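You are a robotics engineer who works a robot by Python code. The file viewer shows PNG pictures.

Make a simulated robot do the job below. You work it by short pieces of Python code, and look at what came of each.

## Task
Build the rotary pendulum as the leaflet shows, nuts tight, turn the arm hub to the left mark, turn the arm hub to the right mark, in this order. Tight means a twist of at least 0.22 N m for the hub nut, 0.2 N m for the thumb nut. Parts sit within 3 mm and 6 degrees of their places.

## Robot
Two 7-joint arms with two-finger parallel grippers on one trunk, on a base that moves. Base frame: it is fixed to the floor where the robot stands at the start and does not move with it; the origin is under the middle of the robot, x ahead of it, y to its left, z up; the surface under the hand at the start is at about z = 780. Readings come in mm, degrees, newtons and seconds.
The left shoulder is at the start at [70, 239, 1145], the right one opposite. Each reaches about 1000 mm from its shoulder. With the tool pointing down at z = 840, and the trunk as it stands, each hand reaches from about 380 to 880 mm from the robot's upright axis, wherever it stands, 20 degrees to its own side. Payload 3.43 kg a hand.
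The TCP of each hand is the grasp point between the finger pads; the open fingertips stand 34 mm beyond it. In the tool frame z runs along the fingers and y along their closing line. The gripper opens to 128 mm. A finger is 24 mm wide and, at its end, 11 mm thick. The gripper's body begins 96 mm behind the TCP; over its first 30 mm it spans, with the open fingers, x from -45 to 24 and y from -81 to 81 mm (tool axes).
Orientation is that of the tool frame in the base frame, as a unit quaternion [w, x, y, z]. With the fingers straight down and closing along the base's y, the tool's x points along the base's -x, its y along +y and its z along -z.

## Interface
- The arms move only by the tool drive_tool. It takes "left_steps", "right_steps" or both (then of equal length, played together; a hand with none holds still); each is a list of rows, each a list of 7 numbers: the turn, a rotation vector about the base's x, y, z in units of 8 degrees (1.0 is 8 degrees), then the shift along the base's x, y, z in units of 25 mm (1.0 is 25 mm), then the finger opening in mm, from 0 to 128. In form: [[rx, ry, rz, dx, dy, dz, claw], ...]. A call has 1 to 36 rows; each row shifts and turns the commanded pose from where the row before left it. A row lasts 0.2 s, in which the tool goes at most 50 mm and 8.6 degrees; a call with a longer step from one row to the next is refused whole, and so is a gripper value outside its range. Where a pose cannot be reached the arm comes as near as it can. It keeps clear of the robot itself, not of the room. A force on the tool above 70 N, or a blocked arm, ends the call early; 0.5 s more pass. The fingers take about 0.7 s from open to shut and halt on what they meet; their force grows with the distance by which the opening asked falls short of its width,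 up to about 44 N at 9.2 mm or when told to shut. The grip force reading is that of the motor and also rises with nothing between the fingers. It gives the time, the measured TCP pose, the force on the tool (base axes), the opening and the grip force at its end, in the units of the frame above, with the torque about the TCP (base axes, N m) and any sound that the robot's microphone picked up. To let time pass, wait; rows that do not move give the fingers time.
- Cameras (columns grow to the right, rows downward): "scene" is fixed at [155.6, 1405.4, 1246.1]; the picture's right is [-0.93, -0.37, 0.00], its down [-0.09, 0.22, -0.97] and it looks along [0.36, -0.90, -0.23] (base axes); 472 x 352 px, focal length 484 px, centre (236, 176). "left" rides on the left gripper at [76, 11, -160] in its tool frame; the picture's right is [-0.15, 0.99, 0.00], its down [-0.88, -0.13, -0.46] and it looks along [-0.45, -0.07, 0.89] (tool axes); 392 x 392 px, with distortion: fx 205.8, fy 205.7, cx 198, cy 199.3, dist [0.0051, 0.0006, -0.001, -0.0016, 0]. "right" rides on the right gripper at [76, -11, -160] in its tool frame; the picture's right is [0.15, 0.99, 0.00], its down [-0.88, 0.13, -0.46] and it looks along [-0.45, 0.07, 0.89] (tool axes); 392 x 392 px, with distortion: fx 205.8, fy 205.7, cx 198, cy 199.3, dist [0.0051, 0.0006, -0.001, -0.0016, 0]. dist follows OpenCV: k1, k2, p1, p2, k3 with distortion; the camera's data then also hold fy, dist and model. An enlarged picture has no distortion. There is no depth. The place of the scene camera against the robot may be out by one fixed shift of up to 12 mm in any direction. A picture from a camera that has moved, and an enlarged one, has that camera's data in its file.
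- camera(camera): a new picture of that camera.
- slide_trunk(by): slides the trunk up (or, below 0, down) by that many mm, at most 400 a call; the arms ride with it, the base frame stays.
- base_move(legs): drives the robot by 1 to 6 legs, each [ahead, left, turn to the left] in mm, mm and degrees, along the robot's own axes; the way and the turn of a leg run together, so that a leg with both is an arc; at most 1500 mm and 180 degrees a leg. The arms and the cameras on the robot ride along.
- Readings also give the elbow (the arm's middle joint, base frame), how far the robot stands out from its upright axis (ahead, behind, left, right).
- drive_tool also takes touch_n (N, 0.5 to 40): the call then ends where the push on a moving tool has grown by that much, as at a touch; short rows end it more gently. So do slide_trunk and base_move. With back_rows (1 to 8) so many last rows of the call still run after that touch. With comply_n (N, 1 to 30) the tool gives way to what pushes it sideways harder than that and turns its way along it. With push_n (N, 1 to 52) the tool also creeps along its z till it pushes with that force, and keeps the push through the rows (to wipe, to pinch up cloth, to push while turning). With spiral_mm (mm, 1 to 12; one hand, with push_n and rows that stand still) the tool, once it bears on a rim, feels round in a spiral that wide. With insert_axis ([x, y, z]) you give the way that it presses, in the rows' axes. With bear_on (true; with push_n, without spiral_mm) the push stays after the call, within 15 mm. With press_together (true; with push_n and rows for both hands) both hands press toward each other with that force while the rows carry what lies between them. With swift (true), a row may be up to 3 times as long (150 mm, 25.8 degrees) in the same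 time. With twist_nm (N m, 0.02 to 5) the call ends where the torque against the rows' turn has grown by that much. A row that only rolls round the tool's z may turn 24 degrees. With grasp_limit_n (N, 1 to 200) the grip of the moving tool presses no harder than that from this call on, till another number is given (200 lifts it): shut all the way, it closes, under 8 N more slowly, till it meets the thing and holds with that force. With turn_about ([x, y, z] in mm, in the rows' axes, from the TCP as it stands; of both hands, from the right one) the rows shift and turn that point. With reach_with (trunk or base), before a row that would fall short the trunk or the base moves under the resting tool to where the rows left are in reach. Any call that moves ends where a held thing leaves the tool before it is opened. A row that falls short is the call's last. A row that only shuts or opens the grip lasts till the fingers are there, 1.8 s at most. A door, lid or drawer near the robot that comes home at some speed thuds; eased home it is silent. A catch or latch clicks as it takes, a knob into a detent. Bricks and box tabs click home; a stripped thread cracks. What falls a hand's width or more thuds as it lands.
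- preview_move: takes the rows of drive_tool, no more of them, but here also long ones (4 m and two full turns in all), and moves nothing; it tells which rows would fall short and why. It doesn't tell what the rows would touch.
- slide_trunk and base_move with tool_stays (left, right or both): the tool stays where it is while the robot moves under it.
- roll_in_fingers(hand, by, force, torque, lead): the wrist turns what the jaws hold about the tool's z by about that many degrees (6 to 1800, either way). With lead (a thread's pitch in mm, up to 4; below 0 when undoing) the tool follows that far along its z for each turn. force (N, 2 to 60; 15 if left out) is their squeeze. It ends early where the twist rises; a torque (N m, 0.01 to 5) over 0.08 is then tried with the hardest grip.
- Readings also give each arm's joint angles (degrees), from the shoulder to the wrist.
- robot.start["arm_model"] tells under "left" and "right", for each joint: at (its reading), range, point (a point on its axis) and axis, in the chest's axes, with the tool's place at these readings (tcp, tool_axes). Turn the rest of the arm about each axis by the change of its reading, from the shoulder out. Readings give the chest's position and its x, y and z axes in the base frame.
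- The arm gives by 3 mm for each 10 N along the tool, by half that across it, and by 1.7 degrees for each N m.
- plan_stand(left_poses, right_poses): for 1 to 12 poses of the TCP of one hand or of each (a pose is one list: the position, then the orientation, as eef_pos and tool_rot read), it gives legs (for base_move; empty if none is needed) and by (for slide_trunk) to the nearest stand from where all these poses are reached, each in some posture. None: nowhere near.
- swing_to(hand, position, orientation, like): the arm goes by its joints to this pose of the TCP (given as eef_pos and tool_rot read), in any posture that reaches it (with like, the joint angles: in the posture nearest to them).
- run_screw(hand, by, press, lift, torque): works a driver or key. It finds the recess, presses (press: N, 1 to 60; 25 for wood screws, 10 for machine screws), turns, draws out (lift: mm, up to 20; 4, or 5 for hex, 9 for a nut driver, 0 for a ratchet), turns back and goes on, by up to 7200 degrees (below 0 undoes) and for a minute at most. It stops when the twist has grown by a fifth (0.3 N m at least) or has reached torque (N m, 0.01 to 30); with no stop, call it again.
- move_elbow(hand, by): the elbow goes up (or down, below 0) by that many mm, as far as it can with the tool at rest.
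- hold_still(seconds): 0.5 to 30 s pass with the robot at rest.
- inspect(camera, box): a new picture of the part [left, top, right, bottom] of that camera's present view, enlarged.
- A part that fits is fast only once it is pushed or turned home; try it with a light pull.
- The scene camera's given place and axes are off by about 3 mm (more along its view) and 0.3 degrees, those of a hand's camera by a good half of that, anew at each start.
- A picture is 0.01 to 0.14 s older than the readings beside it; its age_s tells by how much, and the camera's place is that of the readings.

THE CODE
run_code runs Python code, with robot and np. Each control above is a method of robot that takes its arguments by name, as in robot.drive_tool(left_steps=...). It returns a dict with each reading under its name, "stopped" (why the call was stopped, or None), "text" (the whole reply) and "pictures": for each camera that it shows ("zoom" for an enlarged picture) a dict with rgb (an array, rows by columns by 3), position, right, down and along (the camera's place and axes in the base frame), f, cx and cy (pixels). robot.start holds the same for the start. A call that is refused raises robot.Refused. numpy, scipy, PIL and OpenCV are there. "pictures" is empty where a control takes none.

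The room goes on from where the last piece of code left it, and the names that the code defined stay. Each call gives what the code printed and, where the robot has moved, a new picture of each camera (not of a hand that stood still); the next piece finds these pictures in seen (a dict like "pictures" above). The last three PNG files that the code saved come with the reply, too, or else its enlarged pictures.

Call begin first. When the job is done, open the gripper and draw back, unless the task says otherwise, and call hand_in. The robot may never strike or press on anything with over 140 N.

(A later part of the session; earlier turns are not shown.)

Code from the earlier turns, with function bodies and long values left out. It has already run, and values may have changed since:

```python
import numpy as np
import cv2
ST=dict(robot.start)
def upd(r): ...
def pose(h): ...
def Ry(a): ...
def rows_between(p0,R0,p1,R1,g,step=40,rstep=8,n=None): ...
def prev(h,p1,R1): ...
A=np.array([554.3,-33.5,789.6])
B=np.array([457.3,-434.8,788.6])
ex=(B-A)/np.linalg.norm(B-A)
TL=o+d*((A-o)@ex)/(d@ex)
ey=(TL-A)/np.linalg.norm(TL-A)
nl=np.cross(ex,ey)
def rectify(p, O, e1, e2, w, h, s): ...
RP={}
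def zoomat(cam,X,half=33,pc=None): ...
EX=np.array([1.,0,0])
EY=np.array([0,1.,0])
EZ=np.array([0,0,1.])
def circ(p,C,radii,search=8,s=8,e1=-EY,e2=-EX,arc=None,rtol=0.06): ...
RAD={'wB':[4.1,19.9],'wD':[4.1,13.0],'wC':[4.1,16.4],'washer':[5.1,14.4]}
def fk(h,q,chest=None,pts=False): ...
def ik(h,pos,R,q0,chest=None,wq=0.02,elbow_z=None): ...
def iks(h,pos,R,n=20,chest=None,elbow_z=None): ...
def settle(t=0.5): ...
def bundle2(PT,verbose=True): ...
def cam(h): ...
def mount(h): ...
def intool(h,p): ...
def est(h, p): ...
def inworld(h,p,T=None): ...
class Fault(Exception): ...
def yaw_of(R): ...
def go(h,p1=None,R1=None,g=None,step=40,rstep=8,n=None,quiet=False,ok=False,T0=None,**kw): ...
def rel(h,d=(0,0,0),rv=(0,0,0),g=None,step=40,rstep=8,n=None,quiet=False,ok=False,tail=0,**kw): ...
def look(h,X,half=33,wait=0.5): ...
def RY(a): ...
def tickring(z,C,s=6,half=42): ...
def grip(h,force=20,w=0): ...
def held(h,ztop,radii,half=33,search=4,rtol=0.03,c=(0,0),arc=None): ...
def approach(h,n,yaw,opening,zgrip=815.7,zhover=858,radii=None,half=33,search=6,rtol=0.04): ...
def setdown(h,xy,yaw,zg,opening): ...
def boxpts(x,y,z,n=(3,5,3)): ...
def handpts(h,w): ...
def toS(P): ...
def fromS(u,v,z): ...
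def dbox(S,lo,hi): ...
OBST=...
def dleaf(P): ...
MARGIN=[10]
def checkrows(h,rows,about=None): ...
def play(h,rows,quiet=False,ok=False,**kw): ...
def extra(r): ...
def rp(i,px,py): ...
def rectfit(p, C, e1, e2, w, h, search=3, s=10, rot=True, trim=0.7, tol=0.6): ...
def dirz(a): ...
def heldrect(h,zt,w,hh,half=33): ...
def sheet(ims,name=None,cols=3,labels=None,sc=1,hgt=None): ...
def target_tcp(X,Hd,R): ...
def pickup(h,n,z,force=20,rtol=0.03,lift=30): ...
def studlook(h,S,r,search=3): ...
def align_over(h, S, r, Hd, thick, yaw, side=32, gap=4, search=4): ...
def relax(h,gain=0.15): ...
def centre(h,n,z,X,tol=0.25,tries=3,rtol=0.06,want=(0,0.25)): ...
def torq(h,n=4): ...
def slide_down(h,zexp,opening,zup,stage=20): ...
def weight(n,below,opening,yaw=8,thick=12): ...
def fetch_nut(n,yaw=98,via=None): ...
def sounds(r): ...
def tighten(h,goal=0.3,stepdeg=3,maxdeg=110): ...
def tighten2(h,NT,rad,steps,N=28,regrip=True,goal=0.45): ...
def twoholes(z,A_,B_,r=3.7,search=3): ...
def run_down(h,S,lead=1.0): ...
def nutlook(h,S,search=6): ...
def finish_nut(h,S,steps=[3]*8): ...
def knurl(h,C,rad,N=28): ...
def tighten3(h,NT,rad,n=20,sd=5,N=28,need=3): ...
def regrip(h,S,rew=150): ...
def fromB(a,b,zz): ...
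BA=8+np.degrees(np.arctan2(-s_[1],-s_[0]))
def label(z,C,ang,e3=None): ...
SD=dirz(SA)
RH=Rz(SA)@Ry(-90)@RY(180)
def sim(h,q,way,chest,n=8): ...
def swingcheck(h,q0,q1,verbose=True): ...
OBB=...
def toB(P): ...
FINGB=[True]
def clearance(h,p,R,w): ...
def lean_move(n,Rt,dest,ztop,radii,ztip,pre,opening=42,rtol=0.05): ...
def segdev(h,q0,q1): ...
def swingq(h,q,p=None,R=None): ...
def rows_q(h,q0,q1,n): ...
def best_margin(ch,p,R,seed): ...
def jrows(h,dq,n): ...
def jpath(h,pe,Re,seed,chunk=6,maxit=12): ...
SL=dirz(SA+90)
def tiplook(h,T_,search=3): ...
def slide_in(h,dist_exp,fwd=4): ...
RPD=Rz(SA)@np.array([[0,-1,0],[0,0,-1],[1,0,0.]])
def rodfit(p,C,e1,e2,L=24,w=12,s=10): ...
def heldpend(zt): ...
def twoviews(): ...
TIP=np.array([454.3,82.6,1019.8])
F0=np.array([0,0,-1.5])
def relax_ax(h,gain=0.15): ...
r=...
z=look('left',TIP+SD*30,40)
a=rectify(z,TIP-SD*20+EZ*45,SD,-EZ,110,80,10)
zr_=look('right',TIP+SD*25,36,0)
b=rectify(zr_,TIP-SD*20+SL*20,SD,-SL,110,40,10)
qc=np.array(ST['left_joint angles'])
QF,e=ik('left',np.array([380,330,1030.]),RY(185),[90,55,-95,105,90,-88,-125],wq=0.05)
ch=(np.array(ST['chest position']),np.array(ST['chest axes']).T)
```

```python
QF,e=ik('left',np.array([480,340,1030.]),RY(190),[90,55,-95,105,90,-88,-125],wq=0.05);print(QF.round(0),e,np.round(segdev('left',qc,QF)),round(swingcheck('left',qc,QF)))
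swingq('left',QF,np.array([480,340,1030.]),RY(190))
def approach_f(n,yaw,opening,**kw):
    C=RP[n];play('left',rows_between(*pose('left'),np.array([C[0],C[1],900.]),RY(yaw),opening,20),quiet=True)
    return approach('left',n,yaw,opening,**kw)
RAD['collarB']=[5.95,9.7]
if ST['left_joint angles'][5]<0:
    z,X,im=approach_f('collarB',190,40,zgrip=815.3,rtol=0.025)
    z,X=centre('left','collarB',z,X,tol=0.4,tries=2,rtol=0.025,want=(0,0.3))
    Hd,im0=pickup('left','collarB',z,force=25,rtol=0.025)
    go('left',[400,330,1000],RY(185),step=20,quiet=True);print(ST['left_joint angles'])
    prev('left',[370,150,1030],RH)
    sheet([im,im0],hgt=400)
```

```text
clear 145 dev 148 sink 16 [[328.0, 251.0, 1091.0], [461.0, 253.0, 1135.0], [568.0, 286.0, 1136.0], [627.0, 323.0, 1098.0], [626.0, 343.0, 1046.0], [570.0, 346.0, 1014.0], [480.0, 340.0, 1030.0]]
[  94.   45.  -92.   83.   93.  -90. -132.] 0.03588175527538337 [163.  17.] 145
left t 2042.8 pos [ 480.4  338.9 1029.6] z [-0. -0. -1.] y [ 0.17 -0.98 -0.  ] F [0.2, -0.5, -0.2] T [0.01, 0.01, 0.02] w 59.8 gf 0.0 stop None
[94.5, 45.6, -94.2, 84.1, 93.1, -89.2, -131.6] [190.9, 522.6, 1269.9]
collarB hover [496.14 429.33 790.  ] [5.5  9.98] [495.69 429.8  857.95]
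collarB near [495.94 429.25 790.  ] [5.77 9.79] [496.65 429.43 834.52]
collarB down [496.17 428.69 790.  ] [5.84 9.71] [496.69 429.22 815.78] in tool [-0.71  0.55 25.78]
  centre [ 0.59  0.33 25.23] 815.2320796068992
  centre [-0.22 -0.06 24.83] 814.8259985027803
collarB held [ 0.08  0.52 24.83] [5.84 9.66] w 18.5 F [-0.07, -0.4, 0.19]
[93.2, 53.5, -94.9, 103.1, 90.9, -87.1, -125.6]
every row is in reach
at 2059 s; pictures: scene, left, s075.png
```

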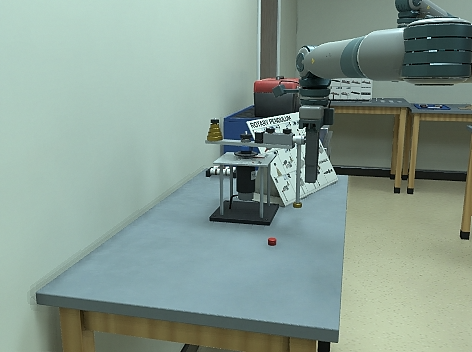

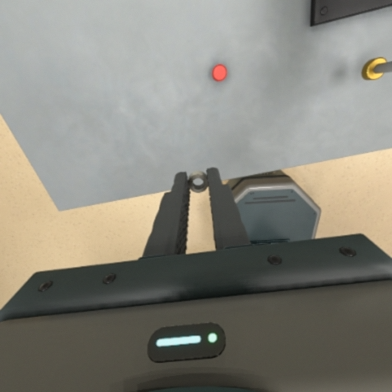

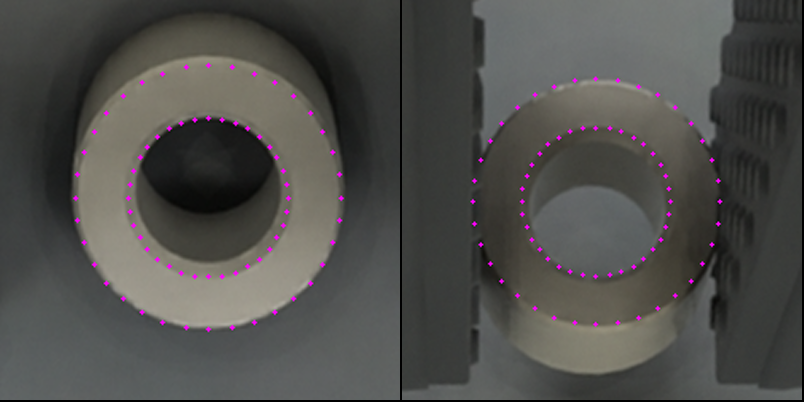

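```python
go('left',[370,150,1030],RH,step=15,rstep=5);print(ST['left_joint angles'],ST['left_elbow'])
settle();Hd,rs,im0,q=held('left',25.0,[5.9,9.68],rtol=0.02);print(Hd,rs)
F0=np.zeros(3);FINGB[0]=False
p=TIP-SD*(35+6)-[0,0,22]
go('left',p-SD*25,RH,step=10,quiet=True)
go('left',p,RH,step=4,touch_n=3,quiet=True)
z,X,rs,im=tiplook('left',TIP);t,R=z['T'];print(X,rs,t,R[:,2].round(3).tolist(),R.T@(X-t),ST['left_joint angles'])
sheet([im0,z,im],hgt=450)
```

```text
left t 2063.5 pos [ 372.7  149.5 1029.7] z [ 1.   -0.02  0.  ] y [-0.02 -1.    0.  ] F [0.3, -0.2, -0.1] T [0.0, 0.03, -0.01] w 18.5 gf 21.4 stop None
[67.8, 38.1, -110.3, 137.2, -35.3, -104.3, -81.2] [194.3, 481.2, 1100.2]
[ 0.03  0.37 25.  ] [5.92 9.64]
[ 454.31   83.13 1018.88] [5.03] [412.7   82.34 996.75] [1.0, -0.004, -0.001] [22.15 -0.96 41.59] [60.5, 29.0, -100.6, 125.3, -34.9, -99.8, -85.8]
at 2068 s; pictures: scene, left, s076.png
```

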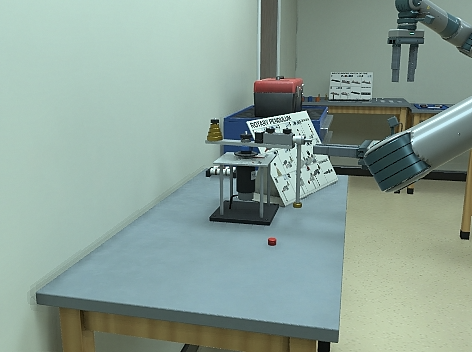

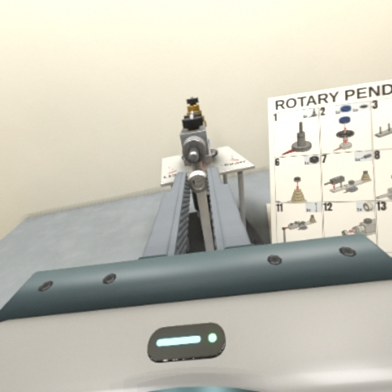

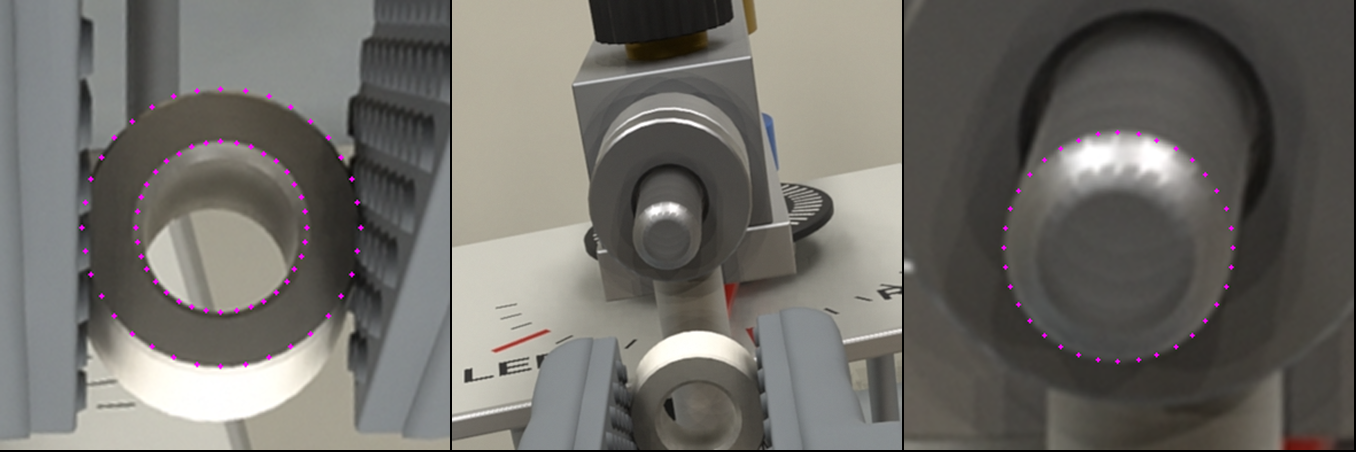

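```python
dd=X-(t+R@Hd);dd-=SD*(dd@SD);print(dd)
rel('left',dd,step=5,quiet=True,touch_n=3)
r=rel('left',SD*15,step=0.8,touch_n=2.5,ok=True)
z2=look('left',TIP,33);print(z2['T'][0],ST['left_mean force'])
if not r['stopped']:
    r=slide_in('left',(454.3+21-35)-z2['T'][0][0])
    if r['stopped'] and pose('left')[0][0]>437.5:
        rel('left',g=40,tail=1,quiet=True)
        rel('left',-SD*25,step=5,quiet=True);rel('left',-SD*40,step=12,quiet=True)
z=look('left',TIP+SD*15,33);zs=zoomat('scene',TIP+SD*30,30)
sheet([z2,z,zs],hgt=450)
```

```text
[ 0.02  1.43 22.11]
left t 2074.1 pos [ 427.3   85.  1020.3] z [ 1. -0. -0.] y [-0. -1. -0.] F [0.3, 0.2, -0.3] T [0.0, 0.01, -0.01] w 18.5 gf 21.7 stop None
[ 427.81   85.33 1020.02] [-0.05, -0.14, -0.26]
   [ 435.    84.4 1021. ] [-0.08, 0.14, 0.28] [] None
  end [ 438.59   85.02 1019.52] [-1.72, -0.91, 0.23] ["stopped in row 10 (left hand): the force on the tool changed by as much as was asked; the commanded pose now lies on the row's line, as far along as the tool got"] touch
at 2083 s; pictures: scene, left, s077.png
```

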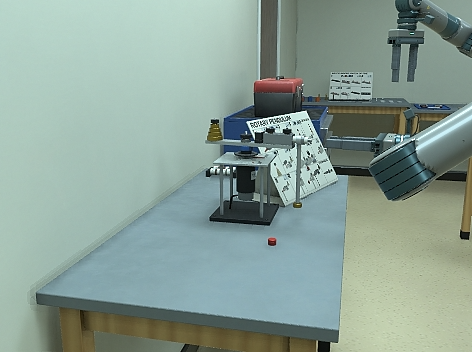

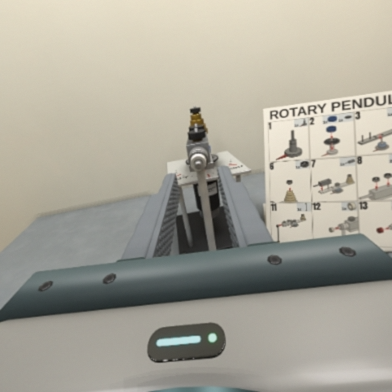

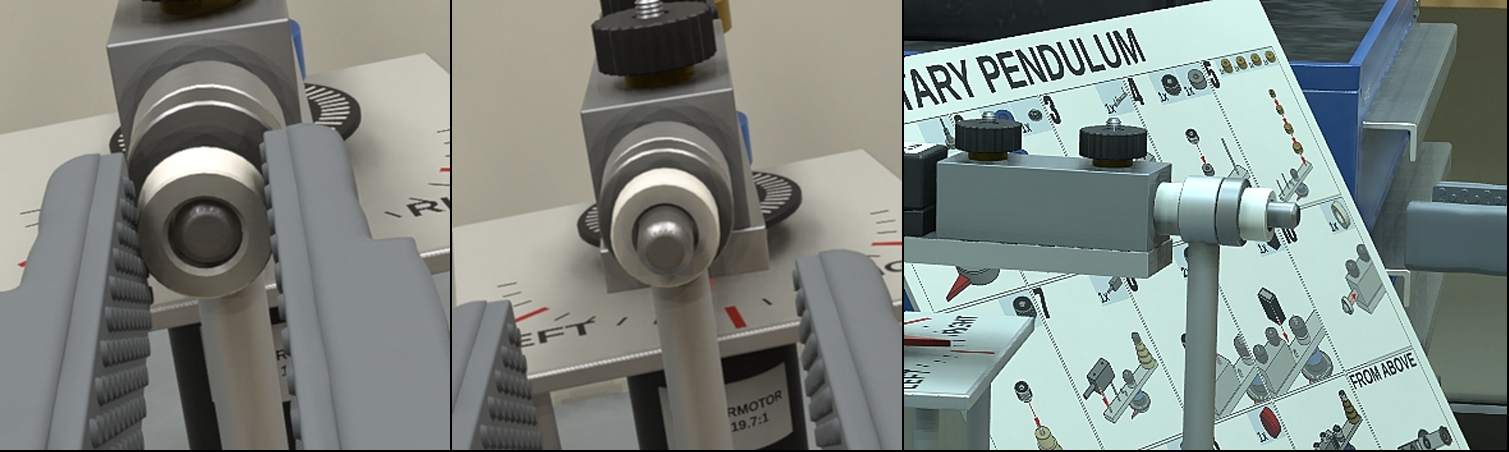

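```python
OBB['shaft']=((-199,-11,1007),(-145,14,1033));FINGB[0]=True
go('left',[370,150,1030],RH,step=15,quiet=True)
prev('left',[400,330,1000],RY(185))
go('left',[400,330,1000],RY(185),step=15,rstep=5);print(ST['left_joint angles'],ST['left_elbow'])
RAD['red']=[9.3]
z,X,im=approach_f('red',185,42,zgrip=815.5,rtol=0.06)
z,X=centre('left','red',z,X,tol=0.4,tries=2,rtol=0.06,want=(0,0.3))
Hd,im0=pickup('left','red',z,force=40,rtol=0.06)
sheet([im,im0],hgt=400)
```

```text
every row is in reach
left t 2089.2 pos [400.8 331.2 999.3] z [ 0.   -0.01 -1.  ] y [ 0.09 -1.    0.01] F [-0.3, -0.1, 0.0] T [0.02, 0.0, 0.0] w 39.5 gf 0.0 stop None
[78.3, 52.7, -73.6, 102.6, 84.4, -97.9, -126.2] [150.6, 558.8, 1192.9]
red hover [501.53 289.71 796.  ] [9.44] [502.58 290.98 858.6 ]
red near [501.98 290.52 796.  ] [9.36] [502.57 290.95 832.63]
red down [502.96 290.81 796.  ] [9.38] [502.81 290.66 815.52] in tool [ 0.15 -0.19 19.52]
  centre [ 0.1  -0.12 19.52] 815.5213586671905
  centre [-0.66  1.22 20.52] 816.514428599665
red held [-0.55  0.13 20.49] [9.51] w 20.6 F [-0.12, -0.03, 0.34]
at 2101 s; pictures: scene, left, s078.png
```

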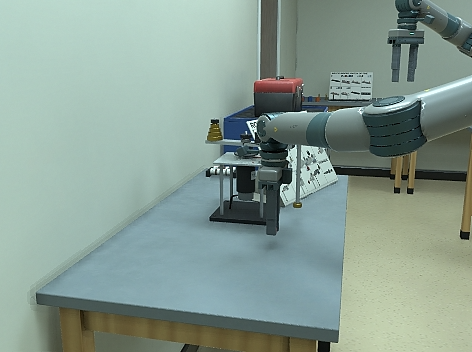

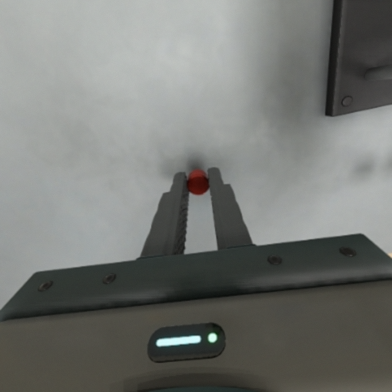

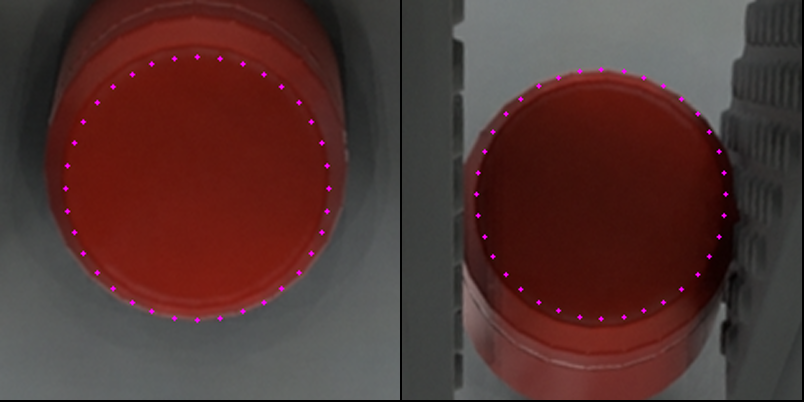

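```python
go('left',[470,300,900],RY(185),step=15,quiet=True)
go('left',[400,330,1000],RY(185),step=15,quiet=True)
go('left',[370,150,1030],RH,step=15,rstep=5);print(ST['left_joint angles'])
settle();pc=cam('left');t,R=pose('left');q=intool('left',zoomat('left',t+R@np.array([0,0,20]),33,pc))
imc=rectify(q,np.array([-15,15,20.]),-EY,EX,30,30,16).copy()
cv2.circle(imc,(int((15-0.3)*16),int((15+0.2)*16)),int(9.35*16),(255,0,255),1)
Hd=np.array([0.2,0.3,20.]);FINGB[0]=False
p=TIP-SD*(36+6)-[0,0,23]
go('left',p-SD*25,RH,step=10,quiet=True)
go('left',p,RH,step=4,touch_n=3,quiet=True)
z,X,rs,im=tiplook('left',TIP);t,R=z['T'];print(X,rs,t,R[:,2].round(3).tolist(),R.T@(X-t),ST['left_joint angles'])
sheet([imc,z,im],hgt=480)
```

```text
left t 2109.6 pos [ 369.9  146.8 1027.4] z [ 1.   -0.01  0.  ] y [-0.01 -1.   -0.  ] F [-0.1, -0.1, 0.1] T [0.0, -0.03, -0.01] w 20.6 gf 44.3 stop None
[55.4, 39.7, -95.2, 137.8, -38.6, -98.1, -92.0]
[ 454.31   83.95 1022.08] [5.03] [414.33  84.32 996.3 ] [1.0, -0.01, 0.002] [25.7   0.04 40.04] [54.8, 30.0, -94.0, 125.0, -37.8, -95.3, -90.0]
at 2115 s; pictures: scene, left, s079.png
```

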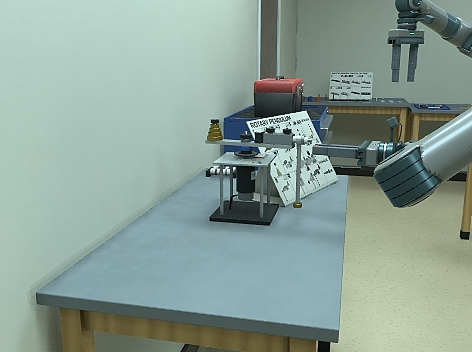

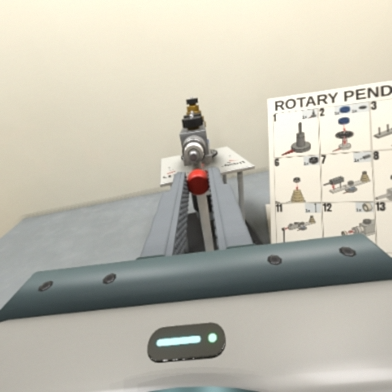

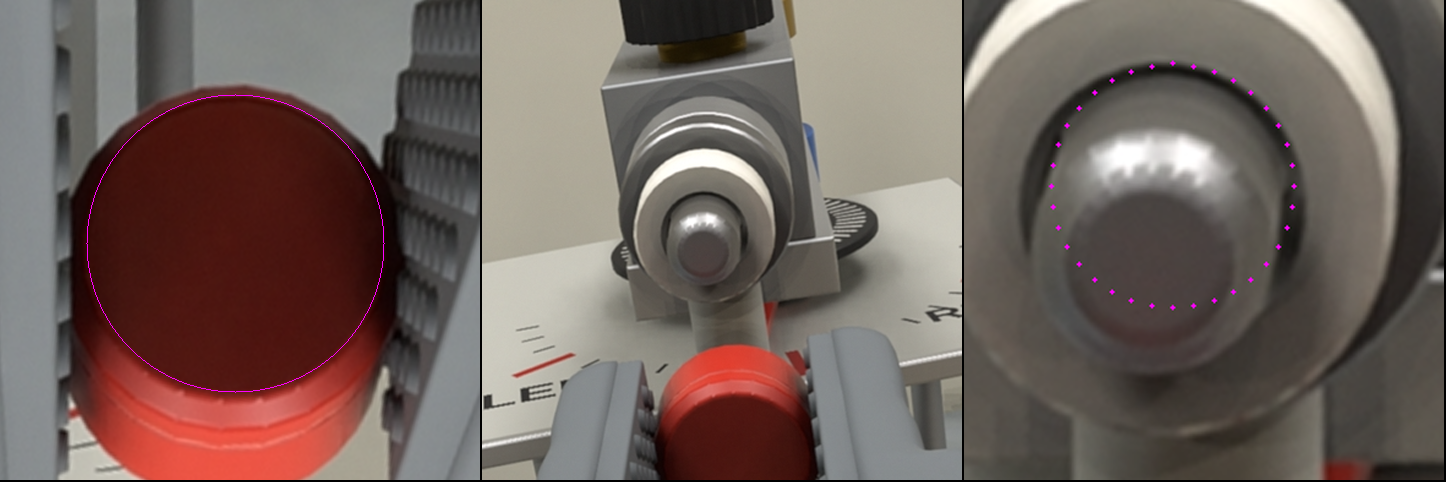

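```python
Xe=X+SL*0.79-EZ*2.69
X2,rs,im=circ(z,Xe+SD*1.7,[4.95],search=0.8,s=14,e1=-SL,e2=-EZ,rtol=0.03);print(Xe,X2-SD*1.7,rs)
Hd=np.array([0.35,0.3,20.])
dd=Xe-(t+R@Hd);dd-=SD*(dd@SD);print(dd)
rel('left',dd,step=5,quiet=True,touch_n=3)
r=rel('left',SD*18,step=0.6,touch_n=4,ok=True)
z2=look('left',TIP,33);print(z2['T'][0],'open face past the tip by',z2['T'][0][0]+36-454.3,ST['left_mean force'])
zs=zoomat('scene',TIP+SD*20,30)
sheet([im,z2,zs],hgt=450)
```

```text
[ 454.32   84.74 1019.39] [ 454.32   84.78 1019.36] [5.03]
[ 0.01  1.13 22.7 ]
left t 2123.1 pos [ 427.8   84.4 1020.2] z [ 1.   -0.01 -0.  ] y [-0.01 -1.    0.  ] F [-2.7, -0.1, -0.2] T [-0.01, 0.0, 0.01] w 20.6 gf 44.0 stop None
[ 428.     84.73 1019.71] open face past the tip by 9.699255759924995 [-3.46, 0.29, -0.35]
at 2124 s; pictures: scene, left, s080.png
```

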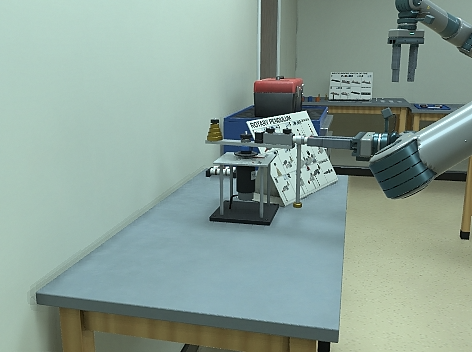

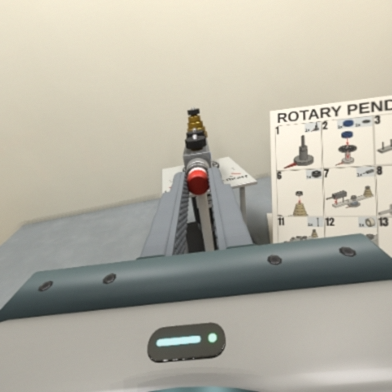

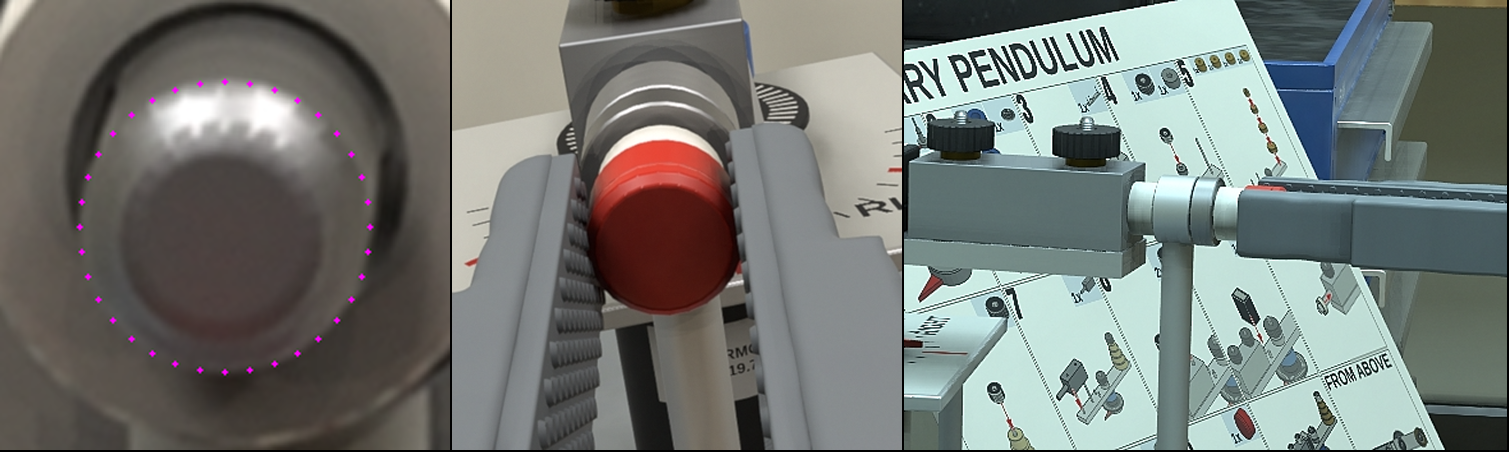

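```python
pushed=0;snap=False
for i in range(12):
    r=rel('left',SD*0.8,n=2,tail=3,quiet=True);pushed+=0.8
    f=np.array(ST['left_mean force']);print(round(pushed,1),f,pose('left')[0],sounds(r))
    if sounds(r):snap=True
    if -f@SD>(10 if snap else 22):break
```

```text
0.8 [-5.88 -0.18 -0.08] [ 427.8   84.5 1020.3] []
1.6 [-9.15 -0.14  0.86] [ 427.8   84.  1020.1] ['heard: snap']
2.4 [-9.73 -0.3   1.18] [ 429.6   83.9 1019.1] []
3.2 [-11.78  -0.37   1.77] [ 429.7   83.6 1019. ] []
at 2128 s; pictures: scene, left
```

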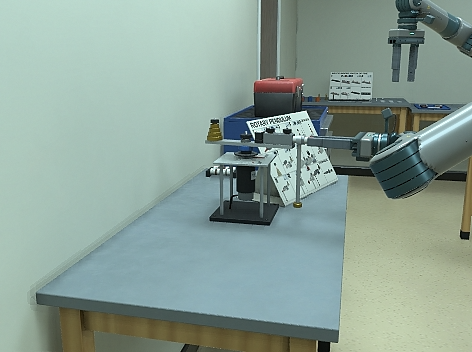

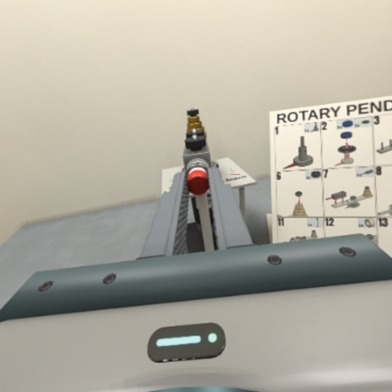

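```python
for i in range(8):
    r=rel('left',-SD*0.8,n=2,tail=3,quiet=True)
    f=np.array(ST['left_mean force']);print(f,sounds(r))
    if f@SD>2:break
rel('left',SD*0.7,tail=3,quiet=True);print(ST['left_mean force'])
rel('left',g=42,tail=1,quiet=True)
rel('left',-SD*25,step=5,quiet=True);rel('left',-SD*35,step=12,quiet=True)
z=look('left',TIP+SD*15,33);zs=zoomat('scene',TIP+SD*30,30);zs2=zoomat('scene',[610,82,950],75)
sheet([z,zs],hgt=500);sheet([zs2],sc=2.5)
```

```text
[-10.79  -0.46  -0.21] []
[-8.86 -0.19  0.86] []
[-8.02 -0.45  1.49] []
[-6.88 -0.75 -0.09] []
[-5.15 -0.03 -0.12] []
[-3.54 -0.59  0.79] []
[-0.89 -0.93  0.19] []
[ 1.23 -0.27  1.23] []
[1.77, -0.65, 0.1]
at 2141 s; pictures: scene, left, s081.png, s082.png
```

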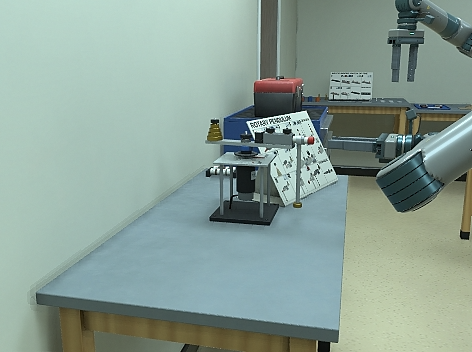

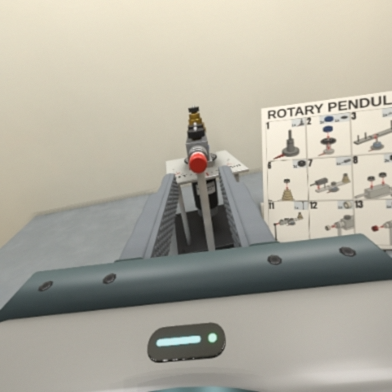

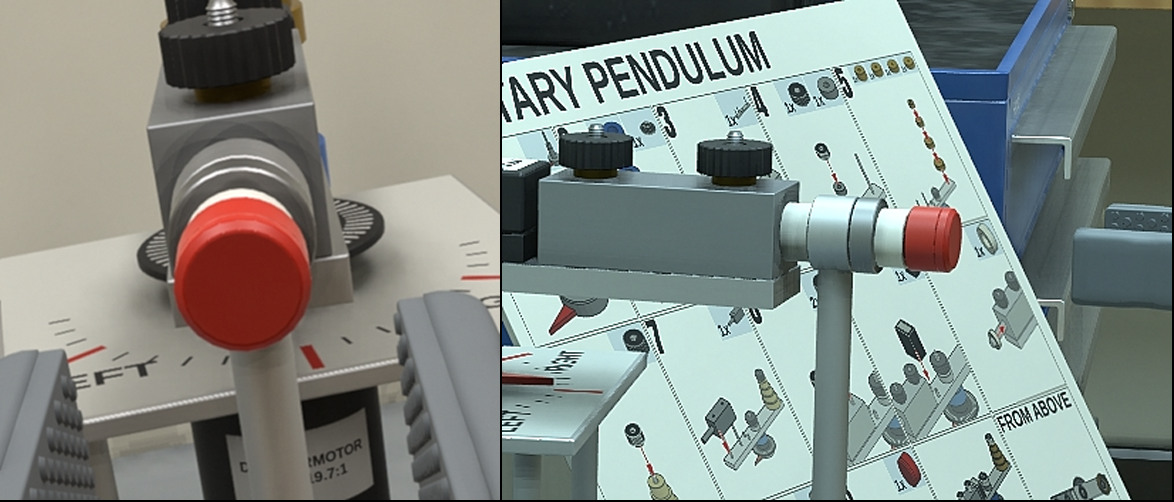

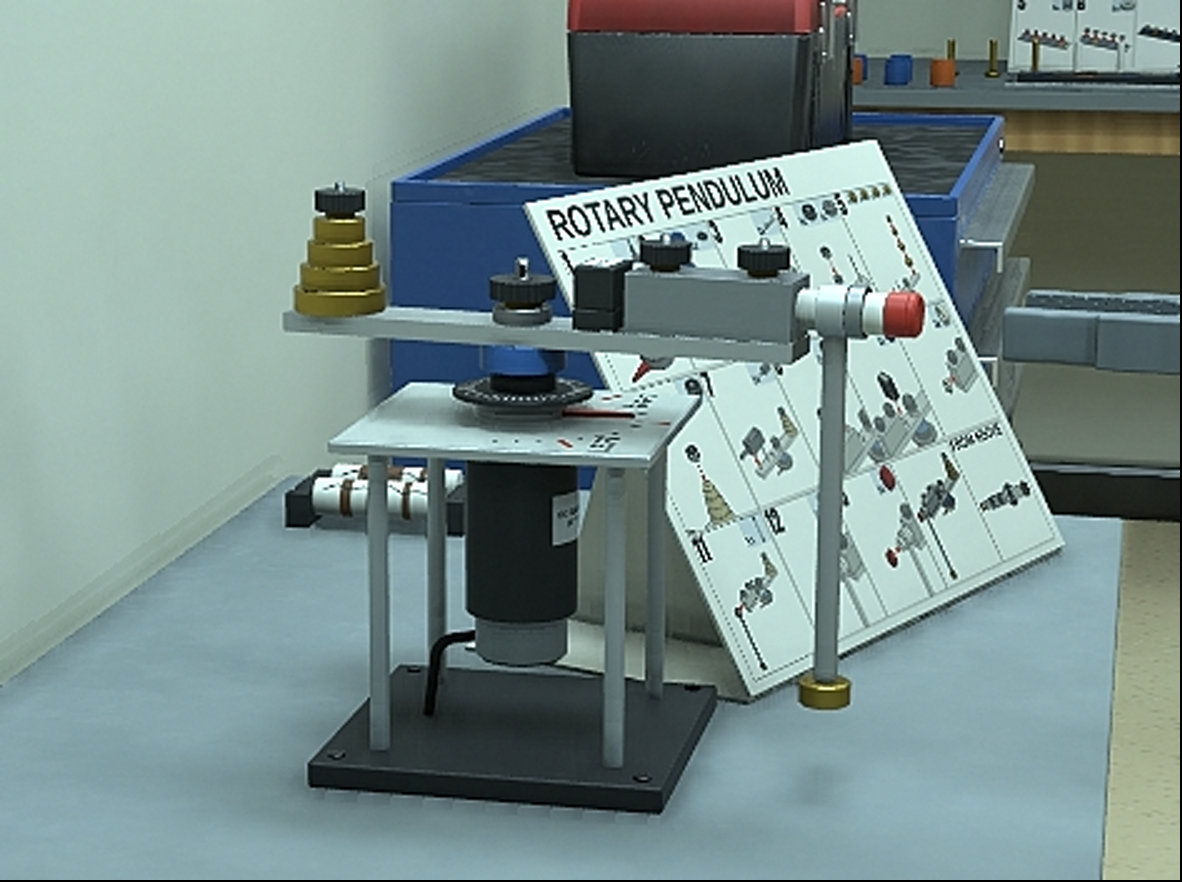

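```python
OBB['shaft']=((-205,-12,1006),(-145,15,1034));FINGB[0]=True
go('left',[360,150,1040],RH,step=15,quiet=True,g=60)
go('left',[350,330,1060],RY(185),step=15,rstep=5,quiet=True);print(ST['left_joint angles'])
go('left',[340,300,1130],RY(185),step=20,quiet=True)
go('right',[200,-430,1200],RY(-40),step=25,quiet=True)
r=upd(robot.base_move(legs=[[230,0,0]]));print(ST['robot x, y, heading'],ST['chest position'],r['stopped'])
LV=[]
for pos,yaw in(([540,40,1130],185),([520,-20,1130],250)):
    go('left',pos,RY(yaw),step=20,quiet=True,g=110);print(ST['left_joint angles'])
    LV.append(look('left',[580,-40,800],60))
sheet(LV,hgt=700)
```

```text
left t 2143.8 pos [ 360.1  167.5 1042.8] z [ 0.99 -0.   -0.17] y [-0.   -1.    0.01] F [0.8, 1.0, -0.6] T [0.01, 0.01, 0.01] w 60.1 gf 0.1 stop None
  >> left hand out of reach, approached as far as the arm can: row 3 (row 3: joint 4 at its end (1 is at the shoulder); short by 10.0 mm and 5.0 degrees)
[57.3, 42.6, -88.6, 144.3, -22.9, -100.3, -95.1]
Traceback (most recent call last):
  File "code141", line 4, in <module>
    go('left',[350,330,1060],RY(185),step=15,rstep=5,quiet=True);print(ST['left_joint angles'])
    ~~^^^^^^^^^^^^^^^^^^^^^^^^^^^^^^^^^^^^^^^^^^^^^^^^^^^^^^^^^^
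  File "code26", line 43, in go
    return play(h,rows_between(p0,R0,p1,R1,GR[h],step,rstep,n),quiet,ok,**kw)
  File "code44", line 50, in play
    show(h);extra(r);print(ST[h+'_joint angles']);raise Fault('move did not finish')
                                                  ^^^^^^^^^^^^^^^^^^^^^^^^^^^^^^^^^^
Fault: move did not finish
at 2144 s; pictures: scene, left
```

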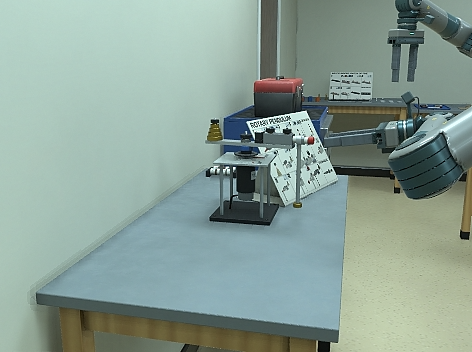

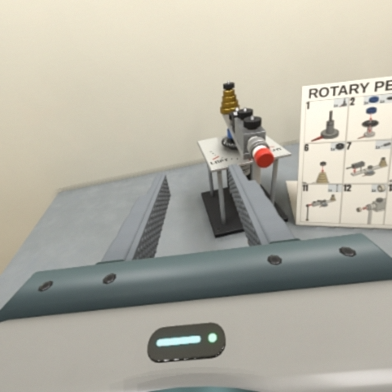

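```python
print(pose('left'), pose('right'))
print(OBST, OBB, FINGB, MARGIN, BA)
print(A,B,TL,ex,ey,nl)
```

```text
(array([ 360.1,  167.5, 1042.8]), array([[ 0.16, -0.  ,  0.99],
       [ 0.01, -1.  , -0.  ],
       [ 0.99,  0.01, -0.16]])) (array([ 249.1, -430.3, 1198.5]), array([[-0.76,  0.64, -0.  ],
       [ 0.64,  0.76, -0.  ],
       [ 0.  , -0.  , -1.  ]]))
{'wall': ((318, -2000, 0), (600, 2000, 3000)), 'stand': ((-79, -79, 780), (79, 79, 959)), 'table': ((-300, -620, 700), (330, 600, 780)), 'hub': ((-22, -22, 958), (22, 22, 1040))} {'bar': ((-146, -19, 996), (126, 19, 1040)), 'weights': ((75, -25, 1000), (125, 25, 1072)), 'block': ((-146, -17, 1000), (-60, 17, 1055)), 'shaft': ((-205, -12, 1006), (-145, 15, 1034)), 'pend': ((-179, -13, 815), (-153, 15, 1034))} [True] [10] 0.39888774925780623
[554.3 -33.5 789.6] [ 457.3 -434.8  788.6] [ 701.94  -69.83 1047.49] [-0.23 -0.97 -0.  ] [ 0.49 -0.12  0.86] [-0.84  0.2   0.51]
at 2144 s; pictures: none, as the robot has not moved
```

```python
r=go('left',[385,175,1040],RH,step=15,rstep=5)
r=go('left',[400,330,1000],RY(185),step=15,rstep=5)
print(ST['left_joint angles'])
r=go('left',[400,330,1150],RY(185),step=25)
print(ST['left_joint angles'])
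print(r['text'])
```

```text
left t 2144.7 pos [ 386.1  176.2 1039. ] z [ 1.   -0.01 -0.  ] y [-0.01 -1.    0.  ] F [0.6, 0.1, -0.6] T [0.02, 0.03, -0.02] w 60.1 gf 0.1 stop None
left t 2149.8 pos [398.6 329.3 999.2] z [ 0.  0. -1.] y [ 0.09 -1.   -0.  ] F [-0.7, 0.0, 0.0] T [-0.02, 0.01, 0.03] w 60.1 gf 0.1 stop None
[78.4, 52.6, -74.8, 102.9, 84.1, -97.0, -125.7]
left t 2152.4 pos [ 399.8  329.3 1149.2] z [ 0.  0. -1.] y [ 0.08 -1.   -0.  ] F [-0.4, 0.3, -0.5] T [0.02, -0.03, 0.01] w 60.1 gf 0.1 stop None
[99.7, 51.4, -82.0, 98.9, 98.2, -104.1, -126.2]
time: 2152.4
left_eef_pos: [399.8, 329.3, 1149.2]
left_tool_rot: [-0.001, 0.999, 0.042, 0.002]
left_wrist_force: [-0.4, 0.3, -0.5]
left_torque: [0.02, -0.03, 0.01]
left_gripper_width: 60.1
left_finger_force: 0.1
left_joint angles: [99.7, 51.4, -82.0, 98.9, 98.2, -104.1, -126.2]
left_elbow: [158.2, 552.3, 1301.3]
right_eef_pos: [249.7, -430.3, 1199.4]
right_tool_rot: [-0.001, 0.343, 0.939, -0.003]
right_wrist_force: [0.7, 1.1, 0.0]
right_torque: [-0.03, 0.02, -0.01]
right_gripper_width: 64.7
right_finger_force: 0.2
right_joint angles: [112.8, 72.8, -85.0, 116.9, -71.2, 110.5, -92.2]
right_elbow: [11.8, -639.8, 1311.7]
left joints allow a turn about the tool's z of: [40.0, -300.0]
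trunk travel left (down, up): [-727.0, 213.0]
robot x, y, heading: [-204.9, -2.1, 0.1]
stands out: [701.0, 299.0, 631.0, 715.0]
chest position: [-197.4, -1.2, 1245.9]
chest axes: [[1.0, 0.0003, -0.0036], [-0.0002, 1.0, 0.0004], [0.0036, -0.0004, 1.0]]
stops so far: 1, the hardest at 87 N
at 2152 s; pictures: scene, left
```

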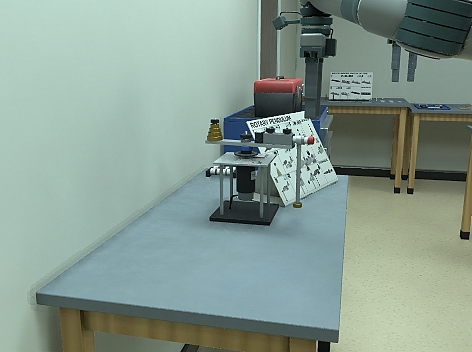

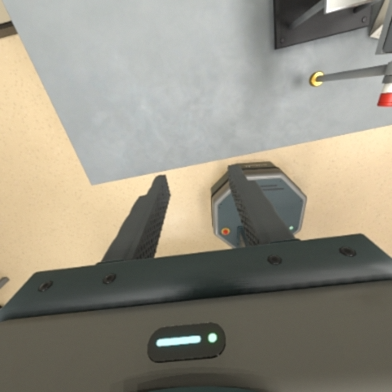

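```python
z=robot.inspect(camera='scene',box=[190,100,350,230])['pictures']['zoom']
```

```text
at 2152 s; pictures: 2658_zoom.png
```

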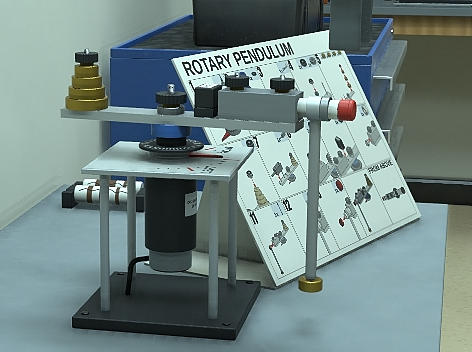

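```python
r=go('right',[205,-430,1200],RY(-40),step=20)
r=upd(robot.base_move(legs=[[215,0,0]]))
print(r['text'])
```

```text
right t 2153.5 pos [ 205.1 -428.7 1200.4] z [-0.  0. -1.] y [0.65 0.76 0.  ] F [-0.1, -0.1, 0.7] T [-0.02, 0.0, 0.01] w 64.7 gf 0.0 stop None
time: 2155.8
left_eef_pos: [614.1, 330.9, 1149.3]
left_tool_rot: [0.0, 0.999, 0.043, 0.001]
left_wrist_force: [0.1, 0.2, 0.5]
left_torque: [0.02, 0.04, -0.03]
left_gripper_width: 60.1
left_finger_force: 0.0
left_joint angles: [99.6, 51.3, -82.0, 98.7, 98.3, -104.2, -126.3]
left_elbow: [368.3, 553.5, 1299.5]
right_eef_pos: [421.9, -428.2, 1199.7]
right_tool_rot: [-0.002, 0.342, 0.94, 0.001]
right_wrist_force: [0.3, 0.2, 0.3]
right_torque: [-0.01, 0.0, 0.01]
right_gripper_width: 64.7
right_finger_force: 0.2
right_joint angles: [113.6, 77.1, -82.8, 123.3, -67.7, 111.6, -89.0]
right_elbow: [199.7, -650.6, 1303.8]
trunk travel left (down, up): [-726.0, 214.0]
robot x, y, heading: [13.2, 1.5, 0.2]
stands out: [702.0, 299.0, 631.0, 726.0]
chest position: [18.6, -1.4, 1245.9]
chest axes: [[1.0, 0.0018, -0.0042], [-0.0018, 1.0, 0.0004], [0.0042, -0.0004, 1.0]]
stops so far: 1, the hardest at 87 N
at 2156 s; pictures: scene, right, left
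```

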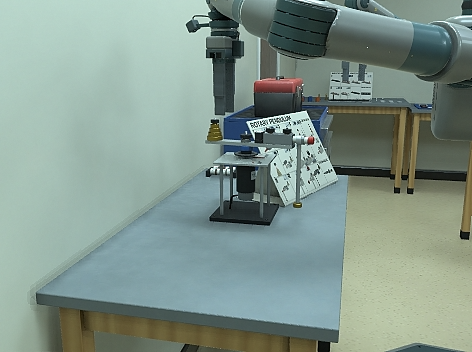

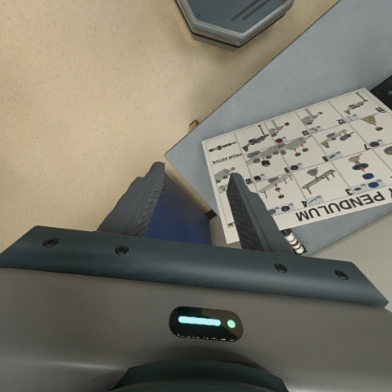

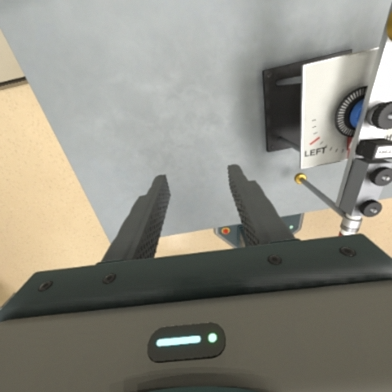

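```python
r=go('left',[600,250,1200],RY(270),g=110,step=25)
print(ST['left_joint angles'])
r=go('left',[580,-20,1200],RY(270),step=25)
print(ST['left_joint angles'])
L1=look('left',A+np.array([30,-20,30]),half=45)
L1b=look('left',TL,half=40,wait=0)
sheet([L1,L1b],sc=2)
```

```text
left t 2158.5 pos [ 599.9  248.7 1199.7] z [-0.  0. -1.] y [ 1. -0. -0.] F [-0.7, 0.1, -0.8] T [-0.05, -0.02, -0.03] w 109.7 gf 0.2 stop None
[110.0, 43.3, -89.2, 99.7, 106.8, -101.9, -32.0]
left t 2161.5 pos [ 579.   -19.1 1199.4] z [ 0. -0. -1.] y [ 1. -0.  0.] F [0.6, 0.4, 0.6] T [-0.01, -0.01, 0.02] w 109.7 gf 0.0 stop None
[110.5, 13.0, -88.8, 91.0, 110.0, -95.1, -11.0]
at 2162 s; pictures: scene, left, s083.png
```

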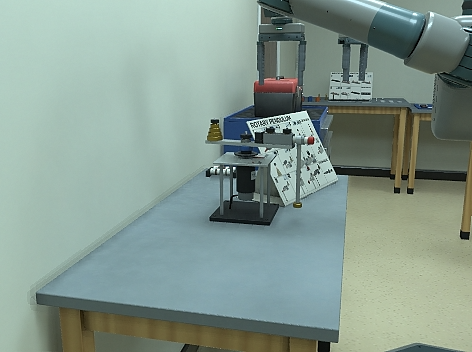

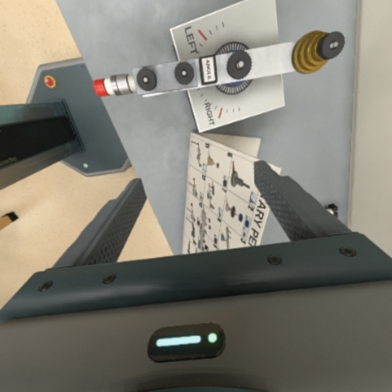

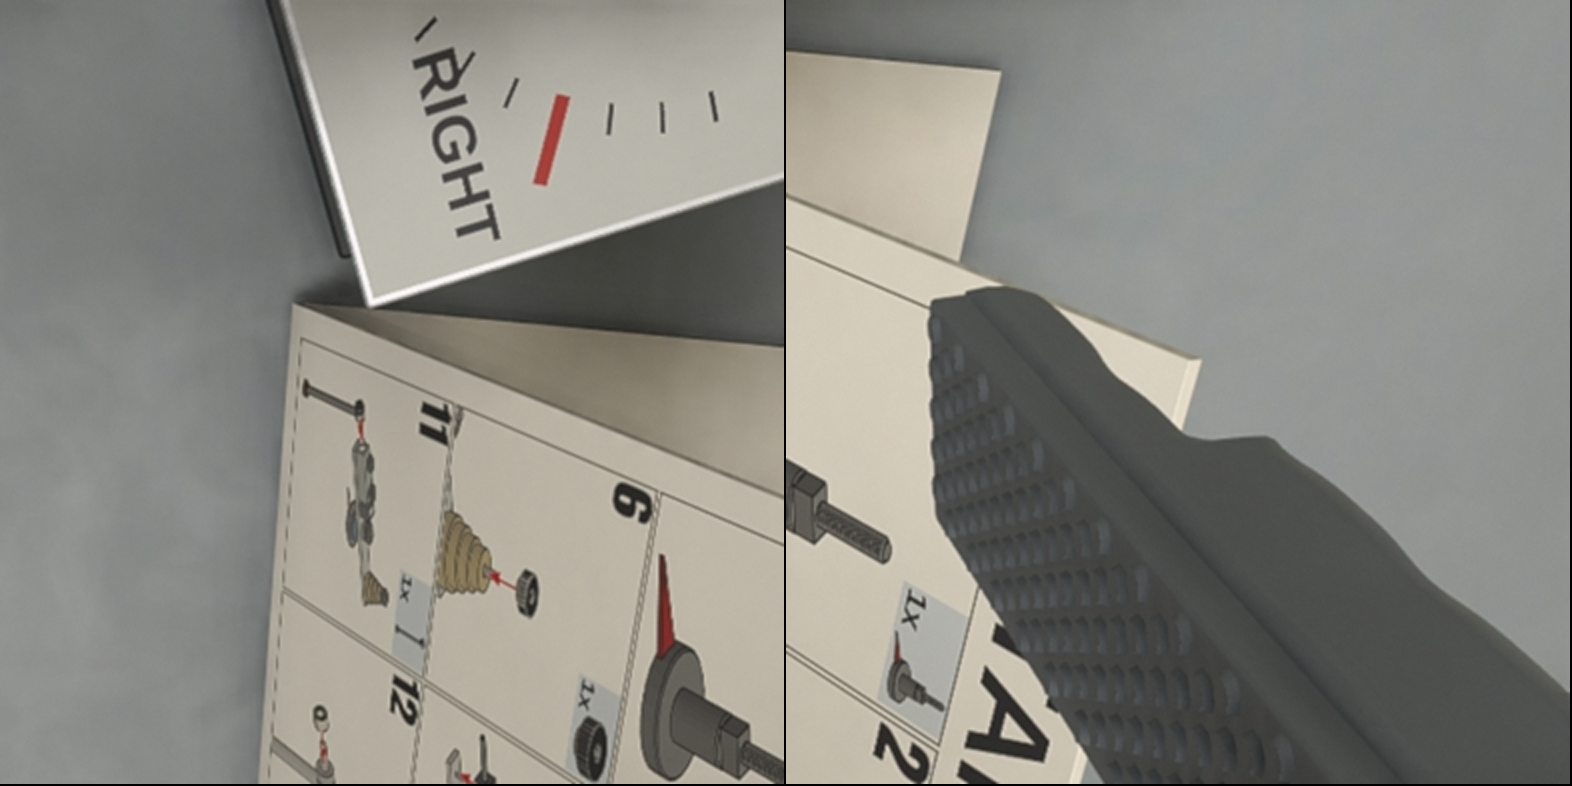

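```python
r=go('left',[720,-90,1200],RY(270),step=25)
L2=look('left',A+np.array([30,-20,30]),half=45)
L2b=look('left',TL,half=40,wait=0)
L2f=cam('left')
r=go('left',[480,-110,1150],RY(270),step=25)
L3=look('left',A+np.array([30,-20,30]),half=45)
L3b=look('left',TL,half=40,wait=0)
sheet([L2,L2b,L3,L3b],sc=2,cols=2)
```

```text
left t 2164.0 pos [ 720.6  -91.5 1199.5] z [-0. -0. -1.] y [ 1. -0. -0.] F [-0.5, 0.2, -0.5] T [-0.01, 0.0, -0.01] w 109.7 gf 0.1 stop None
left t 2167.2 pos [ 480.4 -107.5 1150.1] z [ 0.  0. -1.] y [ 1. -0.  0.] F [-0.4, 0.5, 0.2] T [0.04, -0.03, 0.03] w 109.7 gf 0.1 stop None
at 2168 s; pictures: scene, left, s084.png
```

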